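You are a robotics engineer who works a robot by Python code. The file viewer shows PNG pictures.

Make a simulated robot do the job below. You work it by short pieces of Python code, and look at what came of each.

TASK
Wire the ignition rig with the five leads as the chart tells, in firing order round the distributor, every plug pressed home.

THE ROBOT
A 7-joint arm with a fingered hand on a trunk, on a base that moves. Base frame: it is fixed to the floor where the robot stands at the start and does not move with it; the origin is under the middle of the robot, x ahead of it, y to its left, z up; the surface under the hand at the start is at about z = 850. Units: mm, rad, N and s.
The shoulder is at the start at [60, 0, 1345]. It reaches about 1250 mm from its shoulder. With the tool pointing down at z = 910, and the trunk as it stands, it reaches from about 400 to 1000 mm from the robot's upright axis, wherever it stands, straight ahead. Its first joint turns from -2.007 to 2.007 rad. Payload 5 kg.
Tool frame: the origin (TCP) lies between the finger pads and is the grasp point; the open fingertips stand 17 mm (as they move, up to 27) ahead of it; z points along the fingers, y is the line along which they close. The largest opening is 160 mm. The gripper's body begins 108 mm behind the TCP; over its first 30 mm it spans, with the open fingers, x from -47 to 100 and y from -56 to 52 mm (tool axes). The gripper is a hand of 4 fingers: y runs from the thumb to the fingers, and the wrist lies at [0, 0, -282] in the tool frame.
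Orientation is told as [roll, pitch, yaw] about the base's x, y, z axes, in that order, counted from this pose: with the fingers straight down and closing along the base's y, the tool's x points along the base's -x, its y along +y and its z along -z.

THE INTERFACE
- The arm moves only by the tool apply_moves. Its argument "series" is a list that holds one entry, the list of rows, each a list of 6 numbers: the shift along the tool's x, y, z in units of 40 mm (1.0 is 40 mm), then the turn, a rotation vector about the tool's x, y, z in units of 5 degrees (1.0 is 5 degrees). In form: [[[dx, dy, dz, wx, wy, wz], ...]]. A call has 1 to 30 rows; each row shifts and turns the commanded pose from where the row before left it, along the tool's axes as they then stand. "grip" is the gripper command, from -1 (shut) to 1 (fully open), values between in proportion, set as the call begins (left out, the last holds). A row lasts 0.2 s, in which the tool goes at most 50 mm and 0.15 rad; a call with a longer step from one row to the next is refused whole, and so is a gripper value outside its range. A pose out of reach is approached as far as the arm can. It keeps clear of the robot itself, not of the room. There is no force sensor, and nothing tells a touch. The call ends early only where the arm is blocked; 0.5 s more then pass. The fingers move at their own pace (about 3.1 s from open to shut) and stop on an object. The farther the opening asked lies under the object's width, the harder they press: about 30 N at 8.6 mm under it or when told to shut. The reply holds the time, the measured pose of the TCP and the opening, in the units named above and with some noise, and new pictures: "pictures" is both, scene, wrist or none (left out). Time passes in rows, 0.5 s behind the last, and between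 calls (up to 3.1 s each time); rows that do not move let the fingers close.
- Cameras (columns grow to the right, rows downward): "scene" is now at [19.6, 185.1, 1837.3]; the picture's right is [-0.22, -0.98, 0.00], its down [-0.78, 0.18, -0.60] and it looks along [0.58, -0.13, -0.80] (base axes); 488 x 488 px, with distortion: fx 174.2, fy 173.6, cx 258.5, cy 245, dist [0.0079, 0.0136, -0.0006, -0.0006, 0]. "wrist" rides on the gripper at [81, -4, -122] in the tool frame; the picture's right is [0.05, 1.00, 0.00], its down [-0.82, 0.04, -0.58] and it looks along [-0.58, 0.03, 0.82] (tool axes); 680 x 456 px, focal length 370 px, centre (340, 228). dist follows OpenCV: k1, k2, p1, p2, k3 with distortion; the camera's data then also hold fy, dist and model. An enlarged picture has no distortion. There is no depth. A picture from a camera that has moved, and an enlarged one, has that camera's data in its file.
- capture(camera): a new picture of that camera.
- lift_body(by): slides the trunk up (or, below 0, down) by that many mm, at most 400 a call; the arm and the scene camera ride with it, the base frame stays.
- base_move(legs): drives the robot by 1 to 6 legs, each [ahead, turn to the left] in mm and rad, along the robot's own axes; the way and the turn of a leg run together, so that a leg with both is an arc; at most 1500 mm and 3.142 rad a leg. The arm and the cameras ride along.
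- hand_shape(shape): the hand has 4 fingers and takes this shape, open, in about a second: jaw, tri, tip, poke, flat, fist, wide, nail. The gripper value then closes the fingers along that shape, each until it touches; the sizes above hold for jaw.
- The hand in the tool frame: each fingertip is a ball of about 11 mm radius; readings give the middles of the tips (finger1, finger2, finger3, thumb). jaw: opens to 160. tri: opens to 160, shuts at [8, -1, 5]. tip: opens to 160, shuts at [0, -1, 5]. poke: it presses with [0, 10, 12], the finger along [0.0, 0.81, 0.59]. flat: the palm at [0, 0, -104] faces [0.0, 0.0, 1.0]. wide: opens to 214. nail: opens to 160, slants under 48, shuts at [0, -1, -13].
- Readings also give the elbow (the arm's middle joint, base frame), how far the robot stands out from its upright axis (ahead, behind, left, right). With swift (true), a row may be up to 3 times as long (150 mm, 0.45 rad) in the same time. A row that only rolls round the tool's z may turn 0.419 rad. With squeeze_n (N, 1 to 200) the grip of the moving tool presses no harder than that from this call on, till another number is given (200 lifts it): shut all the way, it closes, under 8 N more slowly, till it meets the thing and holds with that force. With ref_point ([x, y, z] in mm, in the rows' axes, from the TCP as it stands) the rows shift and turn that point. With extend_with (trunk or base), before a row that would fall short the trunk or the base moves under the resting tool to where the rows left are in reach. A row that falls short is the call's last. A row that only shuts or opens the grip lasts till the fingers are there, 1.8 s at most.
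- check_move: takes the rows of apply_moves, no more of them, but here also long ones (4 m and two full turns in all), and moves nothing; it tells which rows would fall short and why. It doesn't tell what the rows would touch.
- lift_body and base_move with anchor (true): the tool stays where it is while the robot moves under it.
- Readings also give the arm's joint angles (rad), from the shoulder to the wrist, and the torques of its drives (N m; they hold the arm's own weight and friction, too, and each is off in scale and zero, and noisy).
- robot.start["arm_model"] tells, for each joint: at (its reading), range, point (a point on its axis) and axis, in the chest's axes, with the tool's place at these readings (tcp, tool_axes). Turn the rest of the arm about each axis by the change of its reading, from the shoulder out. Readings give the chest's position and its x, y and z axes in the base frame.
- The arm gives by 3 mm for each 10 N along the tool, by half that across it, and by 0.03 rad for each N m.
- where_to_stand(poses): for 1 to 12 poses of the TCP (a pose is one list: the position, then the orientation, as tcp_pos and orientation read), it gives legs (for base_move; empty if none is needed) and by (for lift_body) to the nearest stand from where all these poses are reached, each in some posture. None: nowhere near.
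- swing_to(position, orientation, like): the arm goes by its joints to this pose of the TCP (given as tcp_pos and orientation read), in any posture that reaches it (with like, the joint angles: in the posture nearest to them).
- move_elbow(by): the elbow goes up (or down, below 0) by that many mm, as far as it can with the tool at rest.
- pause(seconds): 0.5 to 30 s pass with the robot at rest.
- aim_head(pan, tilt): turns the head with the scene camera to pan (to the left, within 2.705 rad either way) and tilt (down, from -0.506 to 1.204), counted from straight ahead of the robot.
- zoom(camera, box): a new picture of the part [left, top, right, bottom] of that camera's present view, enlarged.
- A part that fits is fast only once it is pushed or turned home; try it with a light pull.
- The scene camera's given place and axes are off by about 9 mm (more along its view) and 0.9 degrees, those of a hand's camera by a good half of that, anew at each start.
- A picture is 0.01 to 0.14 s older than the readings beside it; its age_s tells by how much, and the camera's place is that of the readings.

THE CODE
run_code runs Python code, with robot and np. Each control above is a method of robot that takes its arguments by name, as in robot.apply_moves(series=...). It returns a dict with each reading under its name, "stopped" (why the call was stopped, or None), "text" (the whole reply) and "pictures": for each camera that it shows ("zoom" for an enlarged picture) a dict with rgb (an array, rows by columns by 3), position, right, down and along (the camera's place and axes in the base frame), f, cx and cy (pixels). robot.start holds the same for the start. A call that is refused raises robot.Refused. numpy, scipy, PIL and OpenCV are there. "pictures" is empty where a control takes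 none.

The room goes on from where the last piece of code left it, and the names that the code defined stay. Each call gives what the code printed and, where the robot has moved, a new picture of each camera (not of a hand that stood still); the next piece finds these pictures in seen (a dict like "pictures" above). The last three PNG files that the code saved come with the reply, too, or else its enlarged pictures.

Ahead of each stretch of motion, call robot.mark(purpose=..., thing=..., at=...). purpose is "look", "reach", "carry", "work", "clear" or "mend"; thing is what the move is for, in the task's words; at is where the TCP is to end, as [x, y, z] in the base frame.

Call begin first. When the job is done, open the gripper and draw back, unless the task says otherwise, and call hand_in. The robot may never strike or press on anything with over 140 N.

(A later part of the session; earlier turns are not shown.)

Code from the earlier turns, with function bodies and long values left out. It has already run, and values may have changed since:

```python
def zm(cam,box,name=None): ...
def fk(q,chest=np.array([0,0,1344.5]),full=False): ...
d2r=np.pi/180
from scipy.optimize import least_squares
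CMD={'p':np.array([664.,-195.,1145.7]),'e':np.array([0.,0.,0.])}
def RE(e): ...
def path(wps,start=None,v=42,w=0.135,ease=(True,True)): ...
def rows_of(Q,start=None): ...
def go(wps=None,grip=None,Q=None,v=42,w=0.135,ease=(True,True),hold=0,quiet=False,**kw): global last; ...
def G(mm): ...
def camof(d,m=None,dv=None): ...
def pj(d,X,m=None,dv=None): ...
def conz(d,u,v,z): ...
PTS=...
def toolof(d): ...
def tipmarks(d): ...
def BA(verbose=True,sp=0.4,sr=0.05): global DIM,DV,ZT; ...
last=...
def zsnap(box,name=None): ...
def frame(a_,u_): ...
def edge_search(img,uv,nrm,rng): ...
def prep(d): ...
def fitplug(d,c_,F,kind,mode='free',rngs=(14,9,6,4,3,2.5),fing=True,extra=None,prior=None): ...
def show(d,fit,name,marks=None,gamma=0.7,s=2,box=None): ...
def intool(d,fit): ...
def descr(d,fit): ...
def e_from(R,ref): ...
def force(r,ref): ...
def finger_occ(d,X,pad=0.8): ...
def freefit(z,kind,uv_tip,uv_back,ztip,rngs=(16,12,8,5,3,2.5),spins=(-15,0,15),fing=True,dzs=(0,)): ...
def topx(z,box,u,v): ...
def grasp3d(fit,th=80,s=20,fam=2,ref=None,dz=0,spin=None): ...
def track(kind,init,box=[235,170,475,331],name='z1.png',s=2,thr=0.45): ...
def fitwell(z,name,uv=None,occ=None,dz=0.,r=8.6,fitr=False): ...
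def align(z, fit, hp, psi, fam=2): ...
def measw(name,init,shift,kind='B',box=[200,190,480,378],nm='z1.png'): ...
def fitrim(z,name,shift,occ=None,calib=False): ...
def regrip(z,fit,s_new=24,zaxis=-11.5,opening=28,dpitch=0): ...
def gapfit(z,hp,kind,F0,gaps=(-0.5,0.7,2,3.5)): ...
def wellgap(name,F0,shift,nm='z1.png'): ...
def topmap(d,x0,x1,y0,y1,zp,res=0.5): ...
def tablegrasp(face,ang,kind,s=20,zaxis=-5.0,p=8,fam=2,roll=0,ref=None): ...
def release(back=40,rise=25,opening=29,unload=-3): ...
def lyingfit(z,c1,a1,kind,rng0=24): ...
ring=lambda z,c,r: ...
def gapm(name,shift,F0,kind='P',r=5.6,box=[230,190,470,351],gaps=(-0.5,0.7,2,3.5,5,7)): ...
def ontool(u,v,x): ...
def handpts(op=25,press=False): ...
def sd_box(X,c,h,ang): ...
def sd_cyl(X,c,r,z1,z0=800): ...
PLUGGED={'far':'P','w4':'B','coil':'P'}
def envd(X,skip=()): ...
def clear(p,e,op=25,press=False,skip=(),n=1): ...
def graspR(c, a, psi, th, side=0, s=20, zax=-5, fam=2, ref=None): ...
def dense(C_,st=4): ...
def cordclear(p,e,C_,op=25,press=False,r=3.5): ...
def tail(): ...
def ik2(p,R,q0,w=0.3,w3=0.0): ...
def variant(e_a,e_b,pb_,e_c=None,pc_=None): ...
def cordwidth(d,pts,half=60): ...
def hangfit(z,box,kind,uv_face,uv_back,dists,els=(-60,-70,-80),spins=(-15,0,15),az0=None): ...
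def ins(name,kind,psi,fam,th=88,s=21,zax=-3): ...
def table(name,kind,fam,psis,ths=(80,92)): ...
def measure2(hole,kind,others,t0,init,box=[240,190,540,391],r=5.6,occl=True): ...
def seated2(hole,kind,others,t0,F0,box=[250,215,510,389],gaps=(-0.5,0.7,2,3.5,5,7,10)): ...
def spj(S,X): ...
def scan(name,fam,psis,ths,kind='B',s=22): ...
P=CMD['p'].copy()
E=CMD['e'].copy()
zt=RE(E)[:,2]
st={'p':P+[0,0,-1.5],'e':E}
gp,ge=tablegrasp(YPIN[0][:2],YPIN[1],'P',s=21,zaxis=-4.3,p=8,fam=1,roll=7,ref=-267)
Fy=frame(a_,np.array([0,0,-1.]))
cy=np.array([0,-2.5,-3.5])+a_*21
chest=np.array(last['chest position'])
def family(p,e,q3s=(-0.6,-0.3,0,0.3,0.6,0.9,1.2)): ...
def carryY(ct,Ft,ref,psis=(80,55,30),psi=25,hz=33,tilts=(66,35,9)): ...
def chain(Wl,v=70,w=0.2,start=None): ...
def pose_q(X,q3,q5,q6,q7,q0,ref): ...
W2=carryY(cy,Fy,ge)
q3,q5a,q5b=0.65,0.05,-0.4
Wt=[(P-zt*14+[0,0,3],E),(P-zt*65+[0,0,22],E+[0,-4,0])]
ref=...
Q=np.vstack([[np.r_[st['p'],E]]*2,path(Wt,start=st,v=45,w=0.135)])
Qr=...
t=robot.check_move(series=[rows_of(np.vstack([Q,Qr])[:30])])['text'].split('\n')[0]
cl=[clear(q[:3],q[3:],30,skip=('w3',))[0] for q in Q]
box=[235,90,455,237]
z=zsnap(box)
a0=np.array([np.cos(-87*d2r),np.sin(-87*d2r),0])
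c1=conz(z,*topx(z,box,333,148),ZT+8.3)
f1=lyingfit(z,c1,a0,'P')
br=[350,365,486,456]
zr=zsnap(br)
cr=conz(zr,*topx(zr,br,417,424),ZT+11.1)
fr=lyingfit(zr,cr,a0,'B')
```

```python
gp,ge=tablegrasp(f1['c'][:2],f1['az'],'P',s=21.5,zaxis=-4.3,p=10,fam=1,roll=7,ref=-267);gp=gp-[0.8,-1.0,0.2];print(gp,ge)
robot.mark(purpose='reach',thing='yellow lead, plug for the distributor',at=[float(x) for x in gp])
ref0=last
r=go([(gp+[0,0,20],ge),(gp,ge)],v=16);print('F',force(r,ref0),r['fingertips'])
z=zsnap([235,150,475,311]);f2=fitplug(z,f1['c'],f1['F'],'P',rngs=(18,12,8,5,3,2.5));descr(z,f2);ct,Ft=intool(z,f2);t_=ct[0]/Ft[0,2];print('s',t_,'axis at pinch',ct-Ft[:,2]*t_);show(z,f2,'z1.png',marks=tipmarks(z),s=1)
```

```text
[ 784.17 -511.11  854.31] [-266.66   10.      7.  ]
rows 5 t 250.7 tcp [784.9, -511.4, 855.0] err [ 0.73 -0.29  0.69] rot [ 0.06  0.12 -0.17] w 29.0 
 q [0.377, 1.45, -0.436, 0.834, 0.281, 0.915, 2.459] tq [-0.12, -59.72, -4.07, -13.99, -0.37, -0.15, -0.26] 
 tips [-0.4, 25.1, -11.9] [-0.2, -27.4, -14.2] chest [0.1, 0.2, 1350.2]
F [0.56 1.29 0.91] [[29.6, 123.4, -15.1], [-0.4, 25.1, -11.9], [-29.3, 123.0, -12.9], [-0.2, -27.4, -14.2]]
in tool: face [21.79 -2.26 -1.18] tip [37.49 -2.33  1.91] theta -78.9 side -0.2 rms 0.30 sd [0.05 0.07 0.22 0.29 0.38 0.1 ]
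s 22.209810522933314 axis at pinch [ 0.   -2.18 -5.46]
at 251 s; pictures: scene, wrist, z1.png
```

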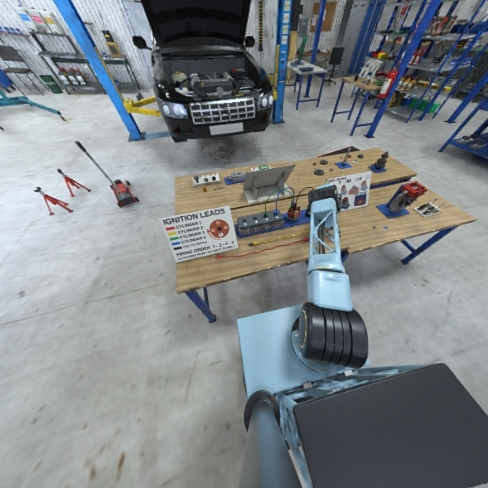

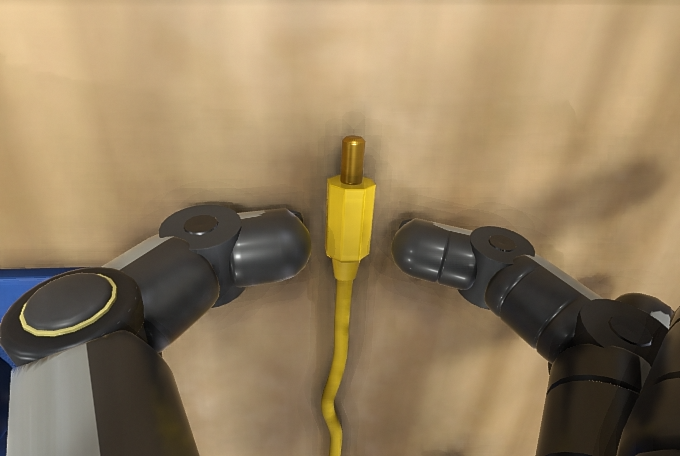

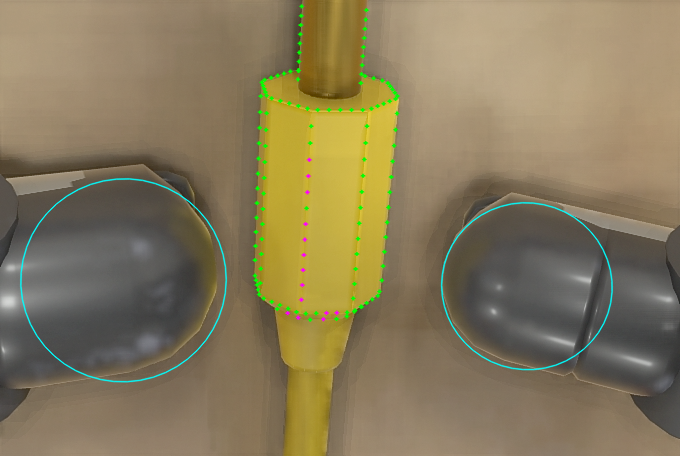

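```python
robot.mark(purpose='carry',thing='yellow lead, plug for the right tower',at=[937,-328,1023])
P=CMD['p'].copy();E=CMD['e'].copy()
Q=np.vstack([[np.r_[P,E]]*5,[np.r_[P+[0,0.25*d,d],E] for d in (3,9,18,30,42,50)]])
r=go(Q=Q,grip=-1,squeeze_n=8)
BX1=[235,120,475,281]
z,f1=track('P',(ct+[0,0,1.5],Ft),s=1,box=BX1)
```

```text
rows 11 t 254.4 tcp [785.1, -499.7, 903.6] err [ 0.93 -1.09 -0.71] rot [ 0.07  0.   -0.15] w 7.2 
 q [0.346, 1.353, -0.443, 0.939, 0.279, 0.913, 2.447] tq [0.1, -58.33, -4.56, -14.67, -0.41, 0.09, -0.15] 
 tips [-0.3, 13.2, -10.9] [-0.1, -18.4, -14.2] chest [0.1, 0.3, 1350.2]
in tool: face [21.3  -3.05  2.36] tip [37.07 -3.08  5.09] theta -80.2 side -0.1 rms 0.28 sd [0.05 0.06 0.25 0.32 0.41 0.1 ]
 pinch at s=21.6 axis z=-1.3 width 7.2
at 254 s; pictures: scene, wrist, z1.png
```

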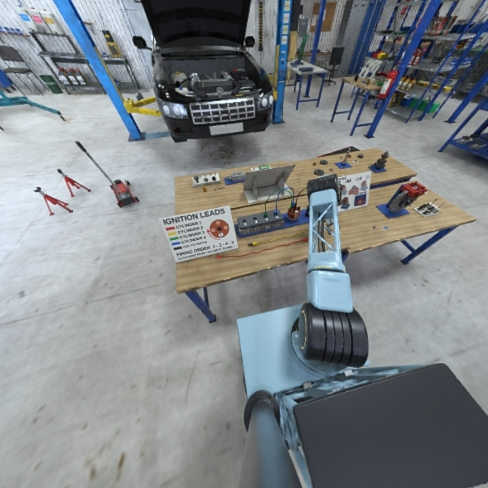

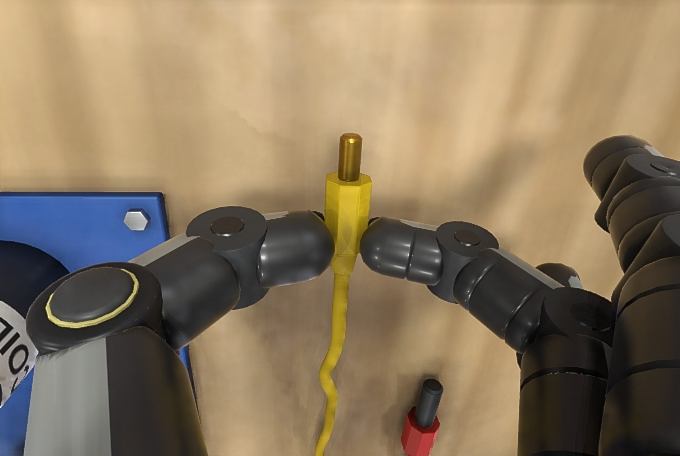

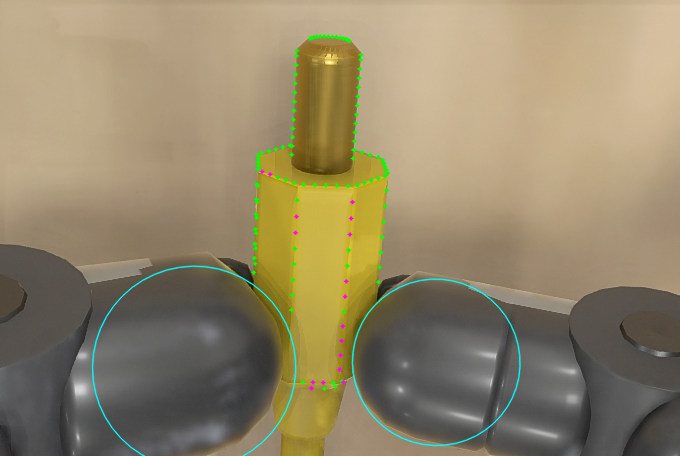

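```python
ct,Ft=intool(z,f1);W2=carryY(ct,Ft,CMD['e'],psis=(78,52,30),psi=26,hz=34)
Q=path(W2,v=38,w=0.125);Qx=np.vstack([Q,[Q[-1]-[0,0,45,0,0,0]]]);t=robot.check_move(series=[rows_of(Qx)])['text'].split('\n')[0]
cl=[clear(q[:3],q[3:],5,True) for q in Q];print(len(Q),t,cl[-5:],min(cl),W2[-1])
if 'every row' in t:
    r=go(Q=Q,grip=-1,squeeze_n=22)
    z,f1=track('P',(ct,Ft),s=1,box=BX1);ct,Ft=intool(z,f1)
    zm('scene',[230,170,350,290],'s.png')
```

```text
20 every row is in reach [(68.4, 'plug_coil', 'th0'), (58.9, 'plug_coil', 'th1'), (36.9, 'plug_coil', 'th1'), (20.1, 'plug_centre', 'f20'), (8.7, 'plug_centre', 'f20')] (8.7, 'plug_centre', 'f20') (array([ 934.99, -328.04, 1024.34]), array([-334.  ,  -80.18,    0.09]))
rows 20 t 258.8 tcp [939.6, -328.8, 1026.3] err [ 4.61 -0.76  1.96] rot [ 0.1  -0.05  0.11] w 4.9 
 q [0.956, 1.396, 0.569, 1.281, 1.461, 0.805, 2.058] tq [0.89, -54.88, 9.31, -10.01, 0.52, 2.32, -0.03] 
 tips [0.1, 12.3, -11.4] [-0.4, -18.5, -13.3] chest [0.2, 0.4, 1350.2]
in tool: face [21.72 -2.95  1.69] tip [37.62 -2.79  3.5 ] theta -83.5 side 0.6 rms 0.27 sd [0.21 0.12 0.06 0.18 0.27 0.47]
 pinch at s=21.9 axis z=-0.8 width 4.9
at 260 s; pictures: scene, wrist, z1.png, s.png
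```

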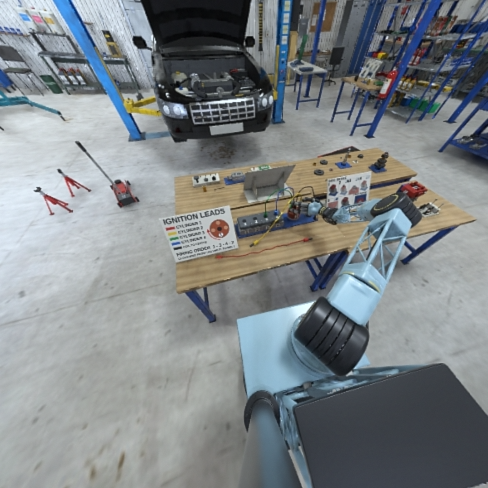

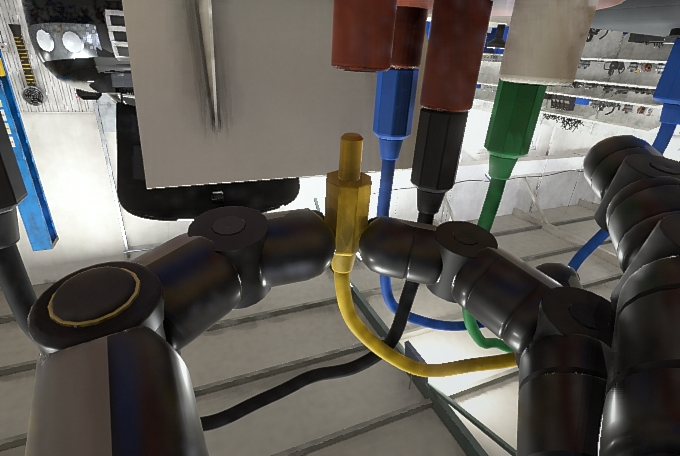

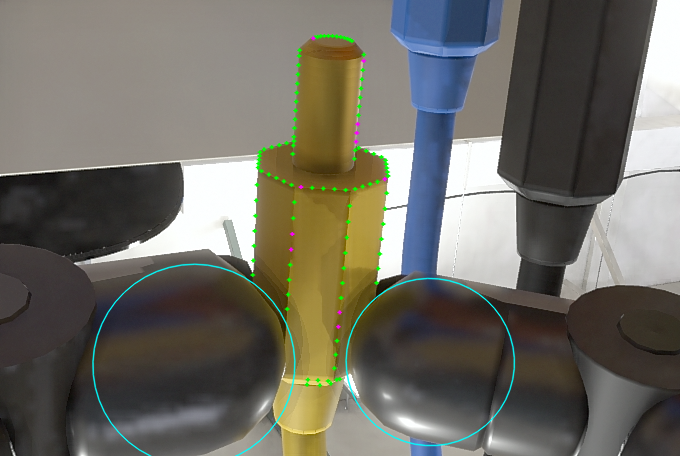

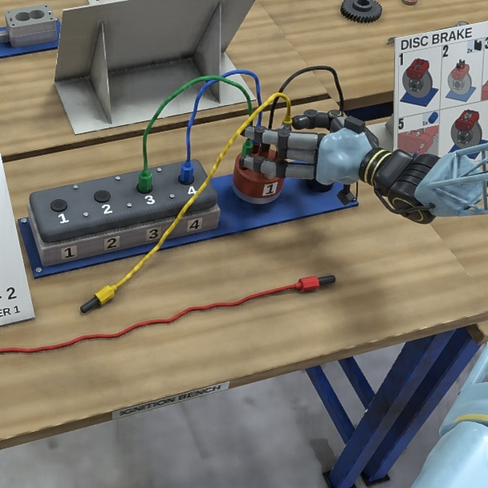

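```python
def fittowers(z,names,t0,r0=9.8,fitr=True,rngs=(22,14,8,5,3),span=(2.5,16)):
    img=prep(z);o,C=camof(z)
    def P_(x):
        X=[];T_=[]
        for n in names:
            c=PTS[n]+x[:3];r=r0+x[3]+(0.6 if n=='coil' else 0);v=(c-o)[:2];D=np.linalg.norm(v);v/=D;al=np.arccos(r/D)
            for sg in (-1,1):
                d=-np.array([v[0]*np.cos(sg*al)-v[1]*np.sin(sg*al),v[0]*np.sin(sg*al)+v[1]*np.cos(sg*al)])
                for h in np.linspace(span[0],span[1],10): X.append(np.r_[c[:2]+d*r,c[2]-h]);T_.append([0,0,1.])
            if n in('right','near'):
                for an in np.linspace(-0.9,0.9,12):
                    d=-np.array([v[0]*np.cos(an)-v[1]*np.sin(an),v[0]*np.sin(an)+v[1]*np.cos(an)]);X.append(np.r_[c[:2]+d*(r-0.9),c[2]]);T_.append([-d[1],d[0],0])
        return np.array(X),np.array(T_)
    x=np.r_[t0,0.]
    for rng_ in rngs:
        X,T_=P_(x);uv=pj(z,X);tg=pj(z,X+T_*0.1)-uv;tg/=np.linalg.norm(tg,axis=1)[:,None];nrm=np.c_[-tg[:,1],tg[:,0]]
        ok=(uv[:,0]>4)&(uv[:,1]>4)&(uv[:,0]<img.shape[1]-4)&(uv[:,1]<img.shape[0]-4)
        off,st_=edge_search(img,uv,nrm,rng_);tgt=uv+nrm*off[:,None];w=ok*np.clip(st_/np.median(st_[ok]),0,1)
        s=least_squares(lambda x:np.r_[((pj(z,P_(x)[0])-tgt)*nrm).sum(1)*w,(x[:3]-t0)*0.2,x[3]*(0.5 if fitr else 300)],x,loss='cauchy',f_scale=max(0.7,rng_/5));x=s.x
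    res=((pj(z,P_(x)[0])-tgt)*nrm).sum(1);sd=np.sqrt(np.diag(np.linalg.inv(s.jac.T@s.jac)))*0.5
    return dict(x=x,uv=pj(z,P_(x)[0])[ok],r=res[ok],rms=float(np.sqrt(np.median(res[ok]**2))),sd=sd)
BX2=[300,0,620,215];z=zsnap(BX2);p,R=toolof(z)
f1=fitplug(z,p+R@ct,R@Ft,'P',rngs=(8,5,3,2.5));descr(z,f1)
h=fittowers(z,['right','near','centre'],np.array([2,2,0.]));print(h['x'],h['sd'],h['rms']);hp=PTS['right']+h['x'][:3];print('tip-hole',f1['tip']-hp,'tool-cmd',p-CMD['p'])
show(z,[f1,h],'z1.png',gamma=0.6)
```

```text
in tool: face [21.61 -2.94  1.91] tip [37.5  -2.76  3.72] theta -83.5 side 0.6 rms 0.22 sd [0.31 0.17 0.09 0.24 0.37 0.71]
[ 0.98  0.6  -1.69 -0.3 ] [0.06 0.05 0.02 0.01] 0.27649096199337964
tip-hole [ 1.35 -0.71 20.7 ] tool-cmd [ 2.99 -1.79  0.91]
at 260 s; pictures: z1.png
```

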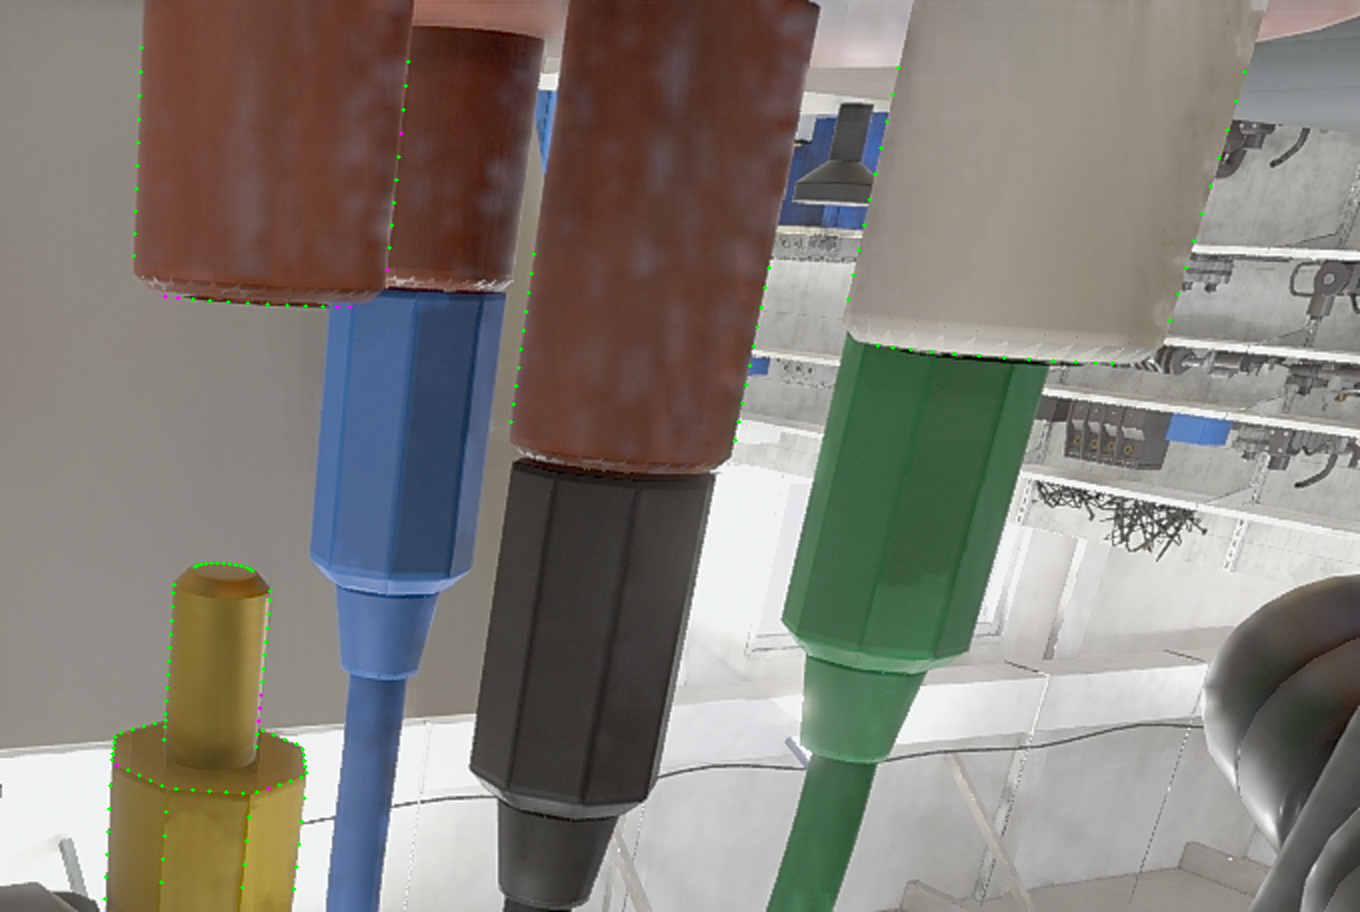

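```python
z_=z;f1=fitplug(z,p+R@ct,R@Ft,'P',rngs=(8,5,3,2.5))
Ps,Es=align(z,f1,hp,26,fam=1);print(Ps,Es);ct,Ft=intool(z,f1);shiftD=hp-PTS['right']
r=go([(Ps+[0,0,28],Es),(Ps+[0,0,19.5],Es)],v=10,ease=(False,True));ref0=r
BX2=[290,50,610,265];z=zsnap(BX2);p,R=toolof(z)
f1=fitplug(z,p+R@ct,R@Ft,'P',rngs=(8,5,3,2.5));descr(z,f1)
h=fittowers(z,['right','near','centre'],shiftD,r0=9.5,fitr=False,rngs=(14,8,5,3));print(h['x'],h['sd'],h['rms']);hp=PTS['right']+h['x'][:3];print('tip-hole',f1['tip']-hp,'axis',f1['F'][:,2],'tool-cmd',p-CMD['p'])
show(z,[f1,h],'z1.png',gamma=0.6)
```

```text
[ 931.43 -327.83  987.69] [-333.98  -83.54   -0.68]
rows 3 t 260.6 tcp [933.2, -329.3, 1008.7] err [ 1.77 -1.47  1.51] rot [-0.26  0.07 -0.07] w 4.9 
 q [0.972, 1.456, 0.586, 1.258, 1.468, 0.85, 1.99] tq [-0.54, -53.67, 9.42, -9.46, 0.38, 2.36, -0.06] 
 tips [0.1, 12.3, -11.4] [-0.4, -18.5, -13.3] chest [0.0, 0.3, 1350.2]
in tool: face [21.59 -2.95  2.04] tip [37.46 -2.78  4.05] theta -82.8 side 0.6 rms 0.34 sd [0.35 0.2  0.12 0.3  0.55 0.71]
[ 1.21  1.75 -1.95 -0.  ] [0.06 0.06 0.04 0.  ] 0.3839524634110527
tip-hole [-1.48 -0.14  3.76] axis [ 0.01  0.   -1.  ] tool-cmd [ 1.34 -0.75  0.89]
at 261 s; pictures: scene, wrist, z1.png
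```

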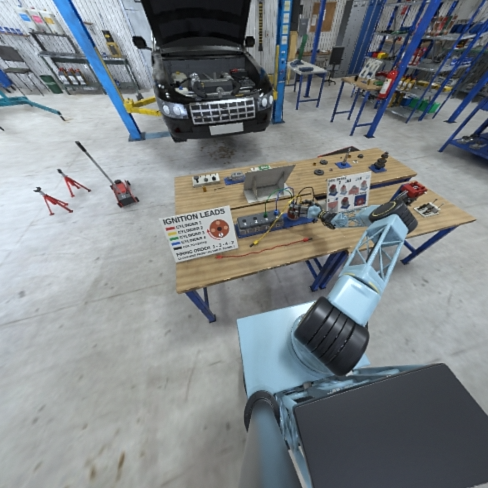

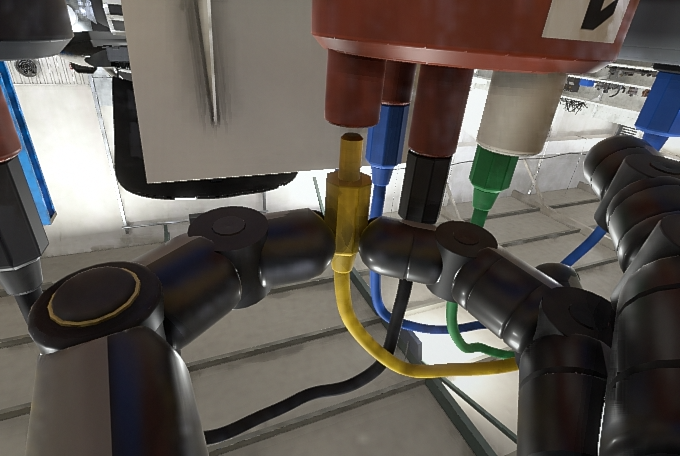

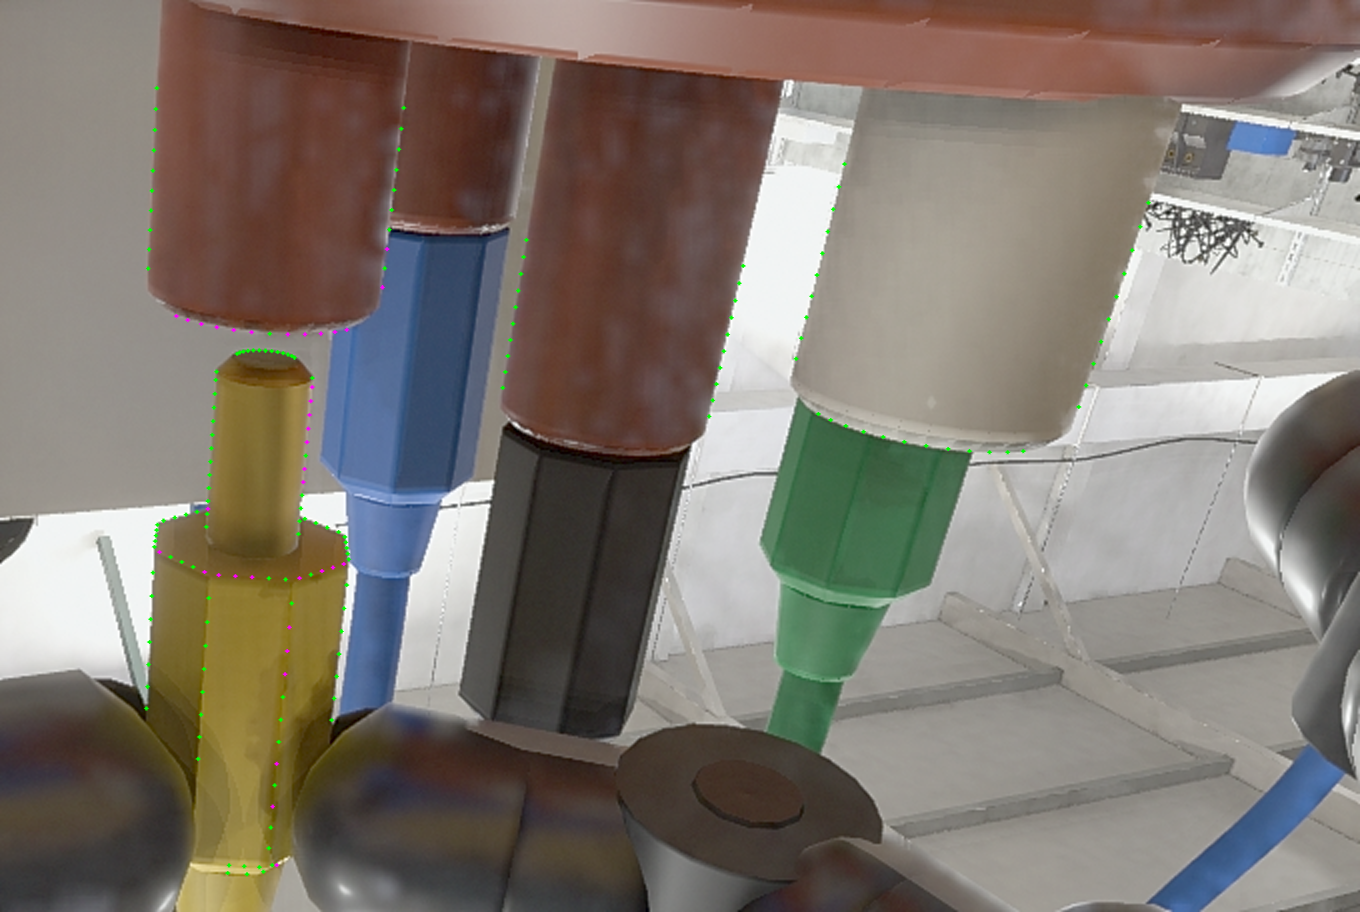

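```python
robot.mark(purpose='work',thing='yellow lead plug into the right tower',at=[934,-329,988])
ct,Ft=intool(z,f1);shiftD=hp-PTS['right']
P=CMD['p']+[1.4,0.2,0];E=CMD['e'].copy();zt=RE(E)[:,2]
r=go(Q=np.array([np.r_[P+[0,0,-d],E] for d in (1.5,4.5,8.5,12.5,16.5,20,22.5)]),grip=-1,squeeze_n=200)
print('F',force(r,ref0))
def sidegap(box=[290,100,610,315]):
    z=zsnap(box);p,R=toolof(z)
    h=fittowers(z,['right','near','centre'],shiftD,r0=9.5,fitr=False,rngs=(14,8,5,3),span=(2,9));hp=PTS['right']+h['x'][:3]
    f1=gapfit(z,hp,'P',R@Ft,gaps=(-0.5,0.7,2,3.5,5,7));descr(z,f1);print(h['x'],h['rms'],'GAP',f1['c']-hp,'axis',f1['F'][:,2],'tool-cmd',p-CMD['p']);show(z,[f1,h],'z1.png',gamma=0.6);return z,f1,hp
z,f1,hp=sidegap()
```

```text
rows 7 t 262.4 tcp [933.7, -328.1, 989.1] err [ 0.87 -0.47  4.41] rot [-0.16 -0.28 -0.01] w 3.2 
 q [0.963, 1.492, 0.581, 1.22, 1.459, 0.862, 1.99] tq [-0.39, -45.09, 5.17, -6.07, -0.11, -0.86, -0.13] 
 tips [0.1, 12.3, -11.4] [-0.3, -18.9, -11.5] chest [-0.8, 0.4, 1350.2]
F [-2.09 -0.03 11.71]
in tool: face [21.53 -2.83  2.38] tip [37.42 -2.67  4.2 ] theta -83.5 side 0.6 rms 0.17 sd [0.09 0.08 0.09 0.42 0.44 0.9 ]
[ 0.8   0.34 -1.08 -0.  ] 0.2051471795537555 GAP [-0.01  0.09  1.02] axis [ 0.01 -0.   -1.  ] tool-cmd [ 0.85 -2.38  5.49]
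at 262 s; pictures: scene, wrist, z1.png
```

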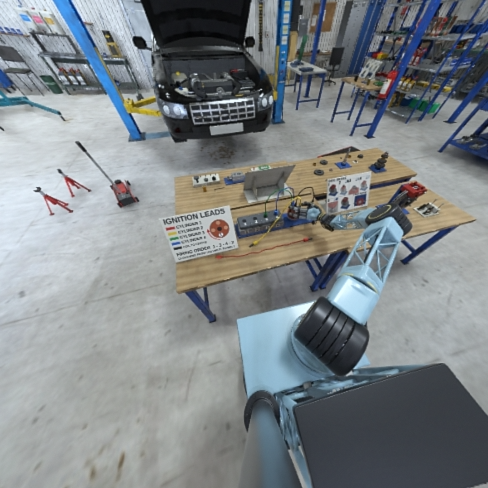

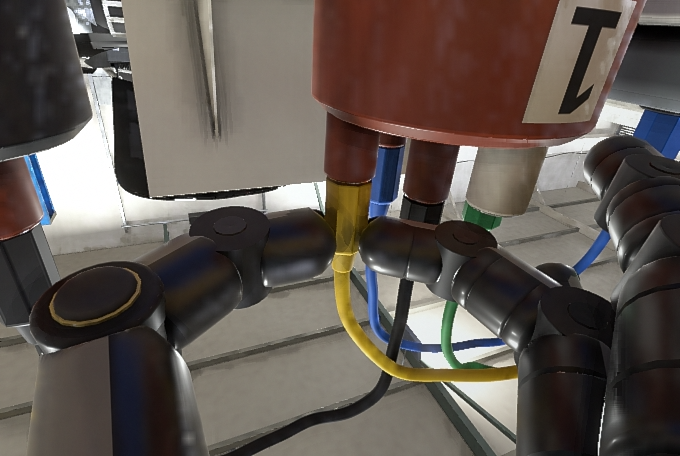

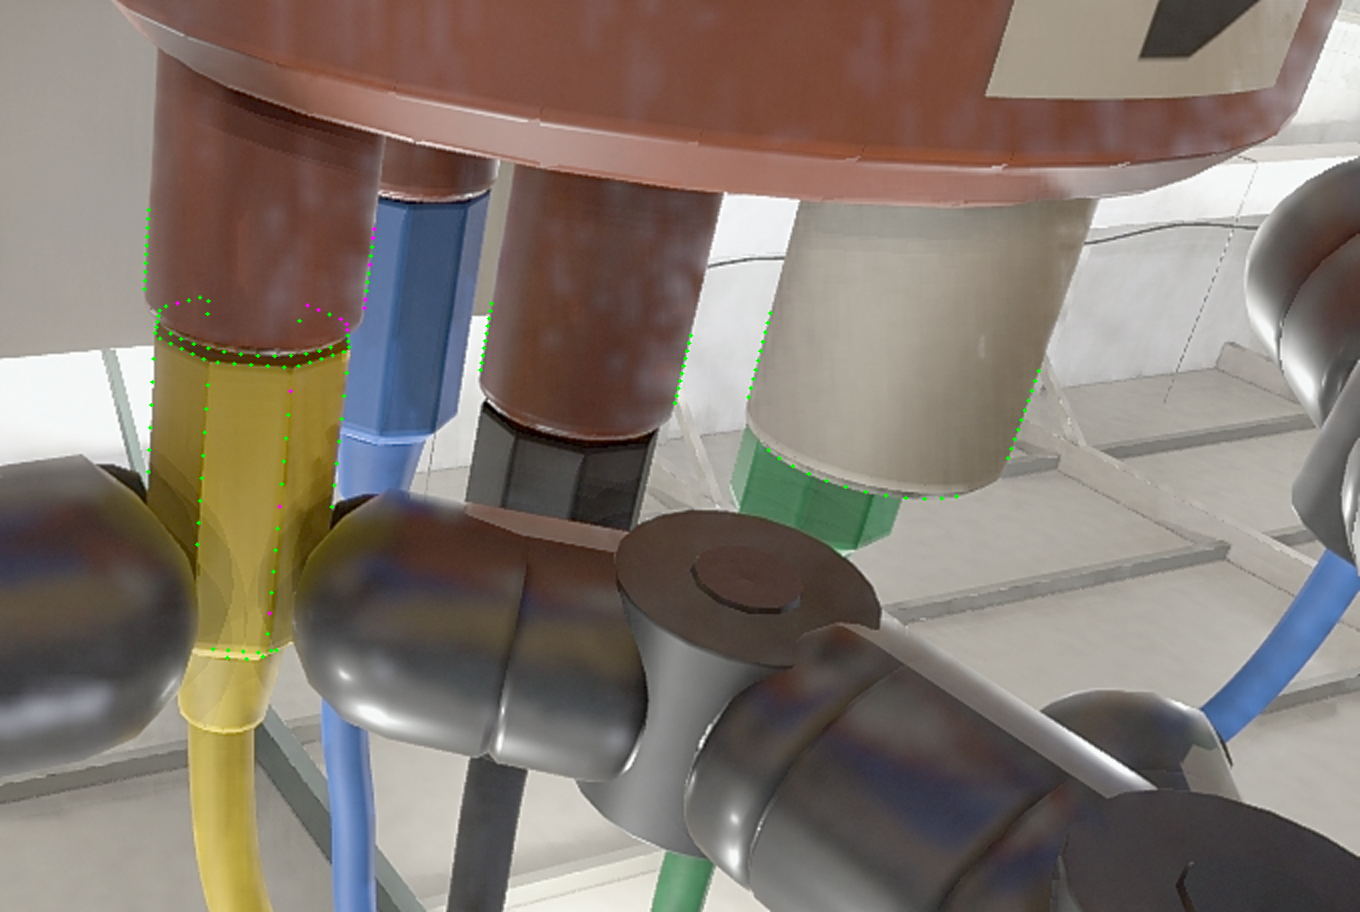

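```python
P=CMD['p'].copy();E=CMD['e'].copy()
r=go(Q=np.array([np.r_[P+[0,0,-d],E] for d in (2,4,5,5)]))
print('F',force(r,ref0))
z,f1,hp=sidegap()
z2=zsnap([315,150,465,251]);show(z2,None,'z2.png',gamma=0.5,s=2)
```

```text
rows 4 t 263.3 tcp [934.8, -329.3, 988.3] err [ 1.97 -1.67  8.61] rot [-0.12 -0.46  0.11] w 3.2 
 q [0.962, 1.496, 0.581, 1.215, 1.459, 0.864, 1.988] tq [-0.31, -40.15, 2.02, -3.09, -0.73, -3.33, -0.07] 
 tips [0.1, 12.3, -11.4] [-0.3, -18.9, -11.5] chest [-1.3, 0.3, 1350.2]
F [-2.96 -0.37 20.25]
in tool: face [21.61 -2.8   2.36] tip [37.49 -2.59  4.27] theta -83.2 side 0.7 rms 0.39 sd [0.09 0.08 0.1  0.45 0.51 0.83]
[ 1.05  0.52 -1.44 -0.  ] 0.21216483968782957 GAP [-0.02  0.07 -0.27] axis [ 0.01  0.   -1.  ] tool-cmd [ 1.1  -2.24  8.91]
at 263 s; pictures: scene, wrist, z1.png, z2.png
```

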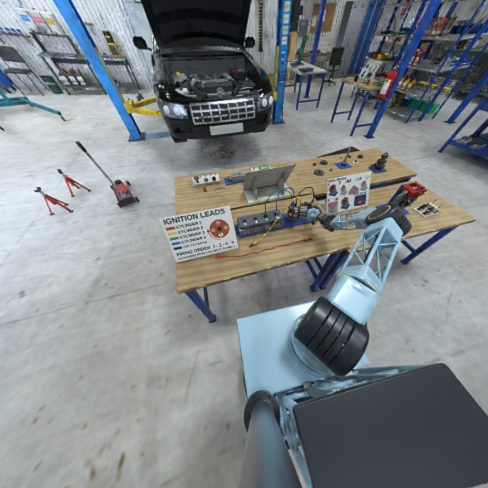

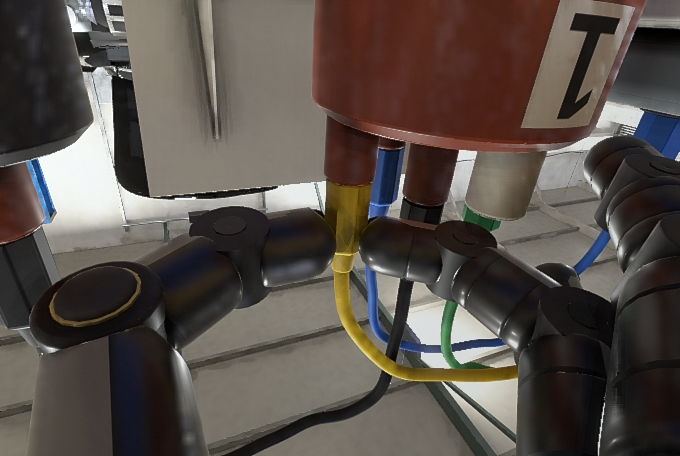

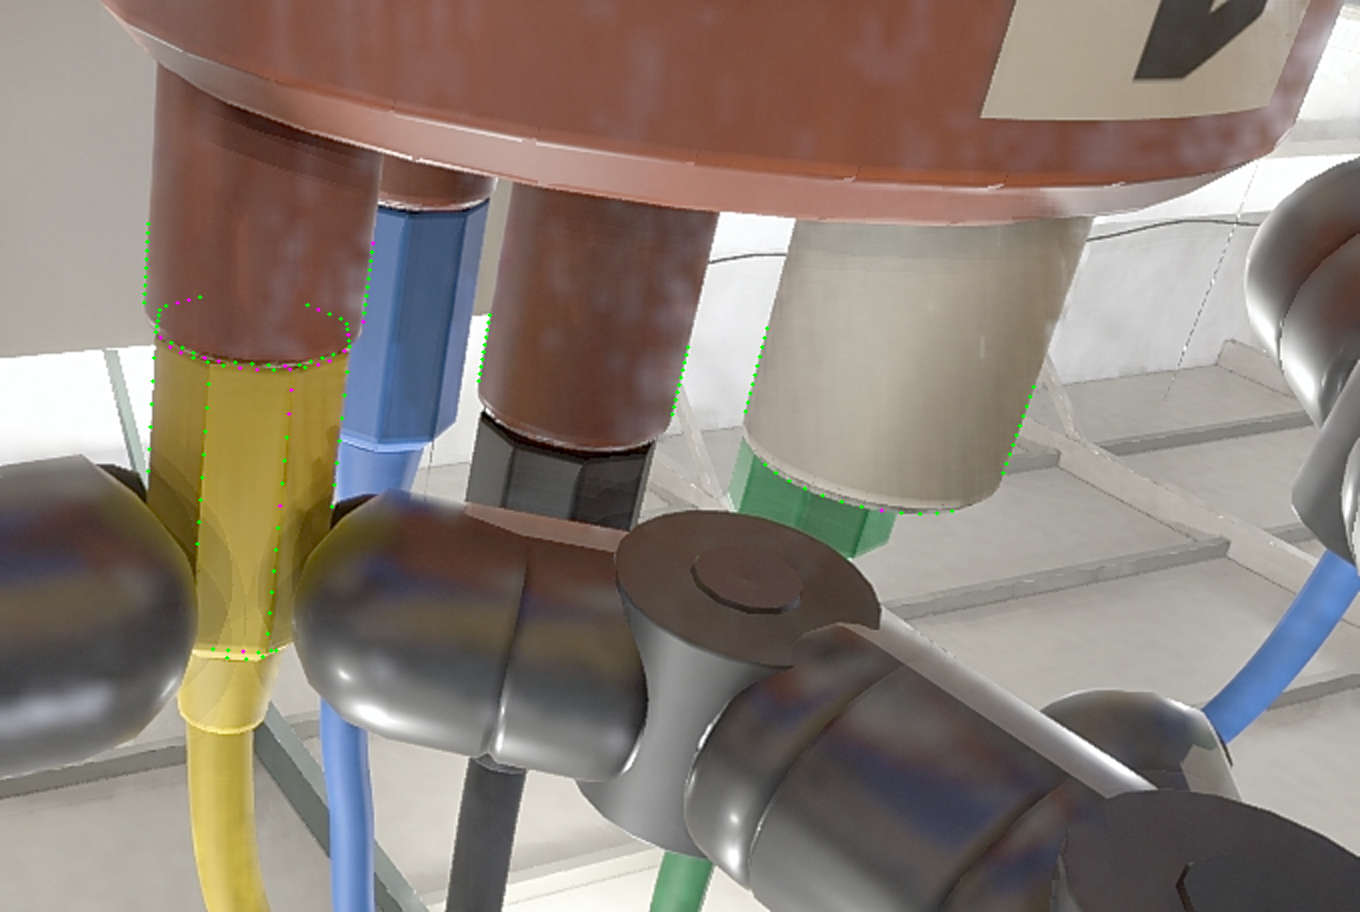

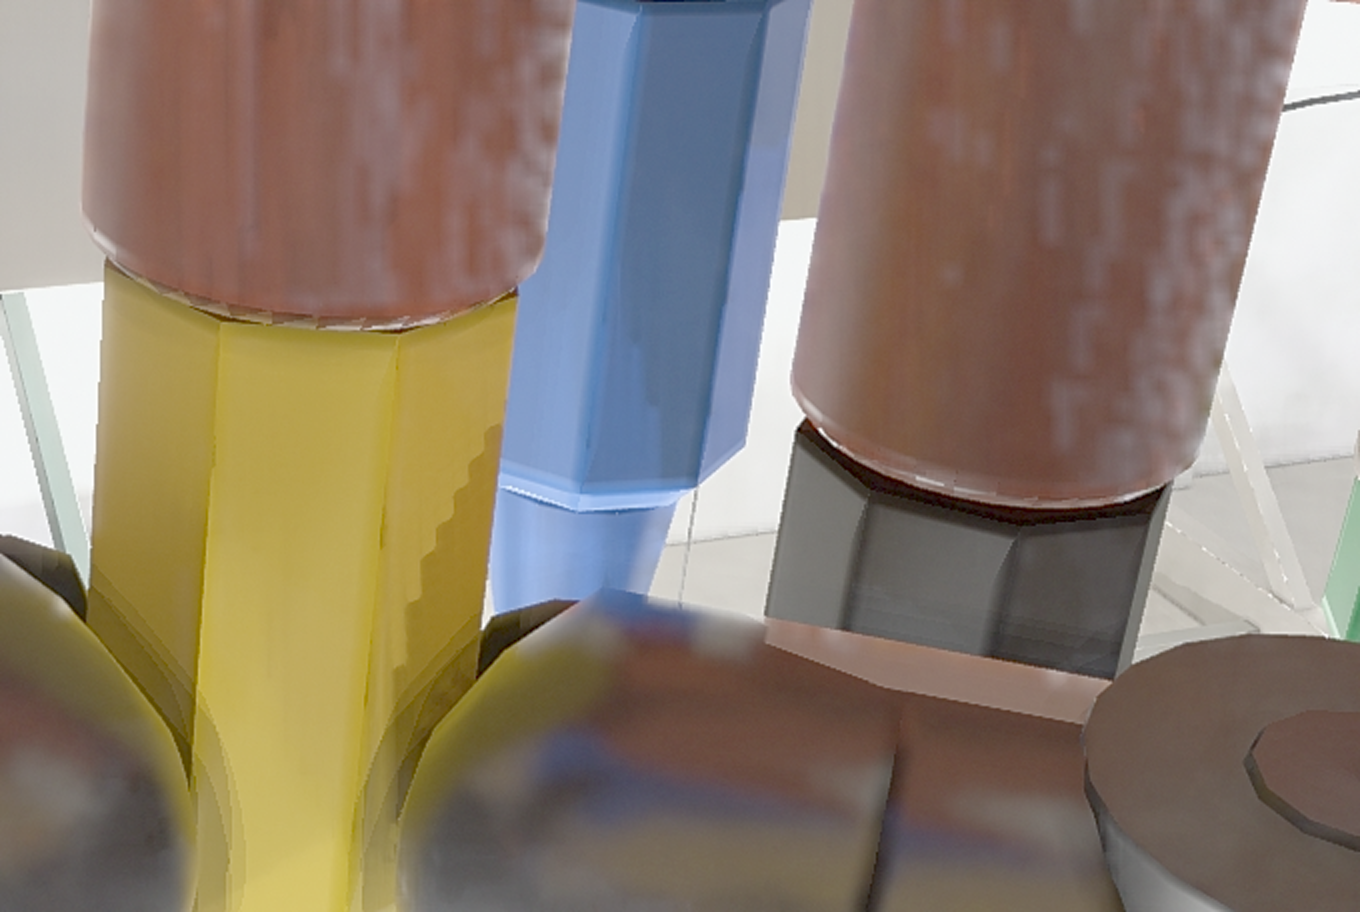

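```python
P=CMD['p'].copy();E=CMD['e'].copy()
r=go(Q=np.array([np.r_[P+[0,0,d],E] for d in (5,9,10.5)]))
print('F',force(r,ref0));PLUGGED['right']='P'
z2=zsnap([315,150,465,251]);show(z2,None,'z2.png',gamma=0.5,s=1)
z3=zsnap([0,190,113,266]);show(z3,None,'z3.png',gamma=0.4,s=1)
z4=zsnap([350,115,463,191]);show(z4,None,'z1.png',gamma=0.45,s=1)
```

```text
rows 3 t 264.1 tcp [935.0, -329.5, 988.5] err [ 2.17 -1.87 -1.69] rot [-0.07 -0.01  0.15] w 2.9 
 q [0.965, 1.489, 0.581, 1.223, 1.457, 0.857, 1.993] tq [0.62, -57.41, 10.74, -10.38, 0.63, 3.3, -0.14] 
 tips [0.1, 13.3, -10.9] [-0.3, -18.9, -11.5] chest [0.0, 0.8, 1350.2]
F [ 1.84  0.68 -4.12]
at 264 s; pictures: scene, wrist, z2.png, z3.png, z1.png
```

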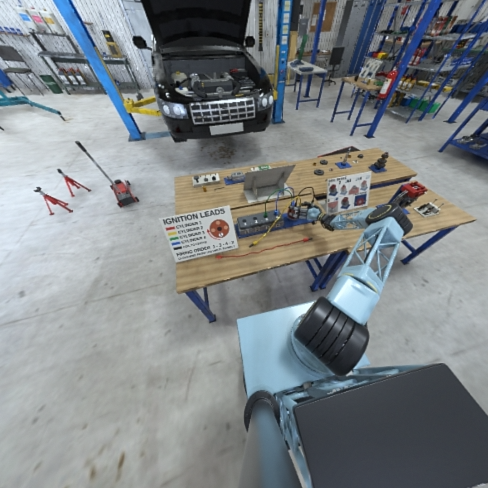

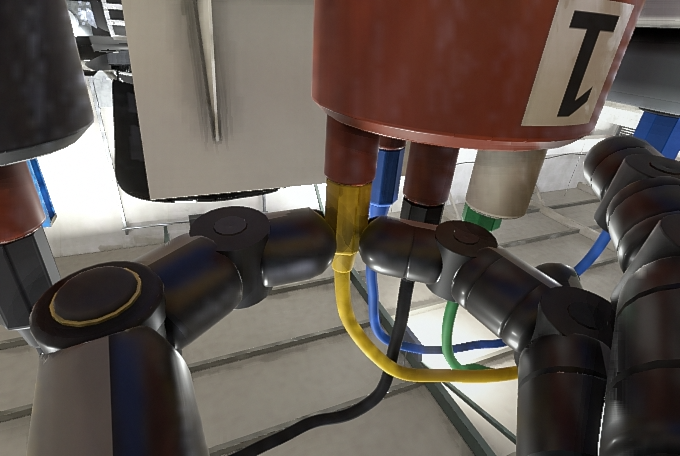

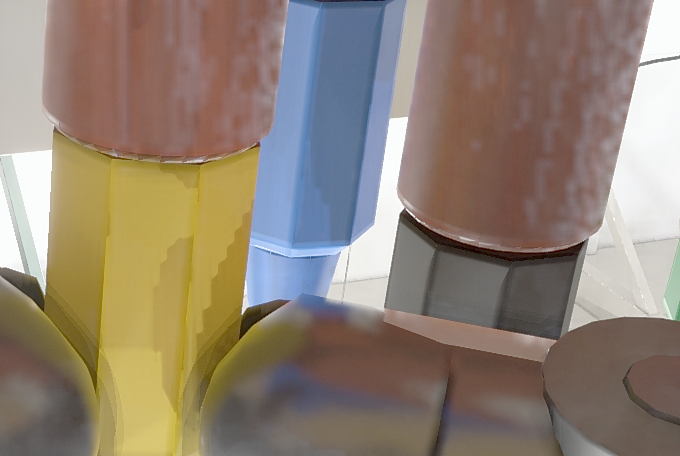

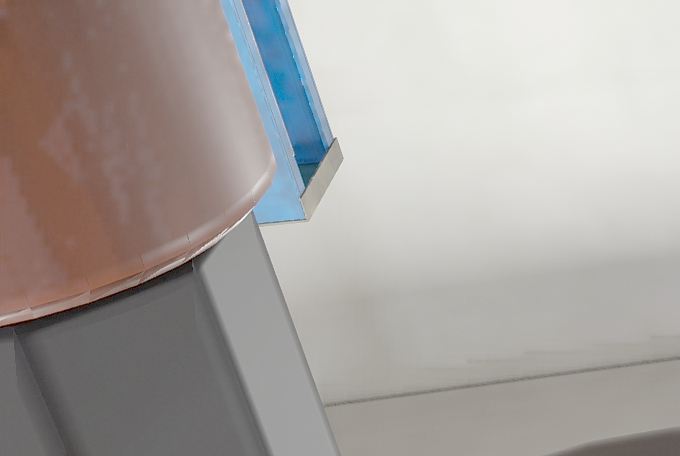

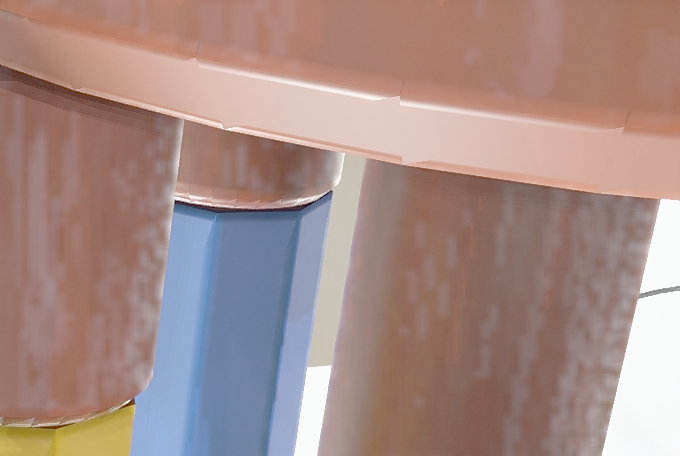

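```python
show(z_,None,'z1.png',gamma=0.45,s=8,box=[235,205,385,260])
zc=zsnap([385,170,498,246])
for zz,nm in ((z_,'level'),(zc,'now')):
    if nm=='level': hh=fittowers(zz,['right','near','centre'],np.array([1,0.6,-1.7]),r0=9.5,fitr=False,rngs=(5,3))
    else: hh=h
    hpc=PTS['centre']+hh['x'][:3];best=None
    for sp in (0,11,22,33):
        try:
            F=frame(np.array([0,0,-1.]),np.array([np.cos(sp*d2r),np.sin(sp*d2r),0]));ff=gapfit(zz,hpc,'P',F,gaps=(0,0.8,1.6));s_=float((ff['w']*(np.abs(ff['r'])<1.0)).sum())
        except Exception as ex: continue
        if best is None or s_>best[0]:best=(s_,ff)
    print(nm,'centre gap',best[1]['c']-hpc,best[1]['F'][:,2])
    if nm=='level':
        for n in ('far',):
            hpf=PTS[n]+hh['x'][:3];b2=max((gapfit(zz,hpf,'P',frame(np.array([0,0,-1.]),np.array([np.cos(sp*d2r),np.sin(sp*d2r),0])),gaps=(0,0.8)) for sp in (0,11,22,33)),key=lambda ff:float((ff['w']*(np.abs(ff['r'])<1.0)).sum()));print(n,b2['c']-hpf,b2['F'][:,2])
show(zc,None,'z2.png',gamma=0.45,s=2)
```

```text
level centre gap [ 0.09 -0.03  1.09] [-0.01 -0.   -1.  ]
far [ 0.   -0.01  0.1 ] [ 0.02 -0.   -1.  ]
now centre gap [ 0.02 -0.06  0.85] [-0.03 -0.02 -1.  ]
at 264 s; pictures: z1.png, z2.png
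```

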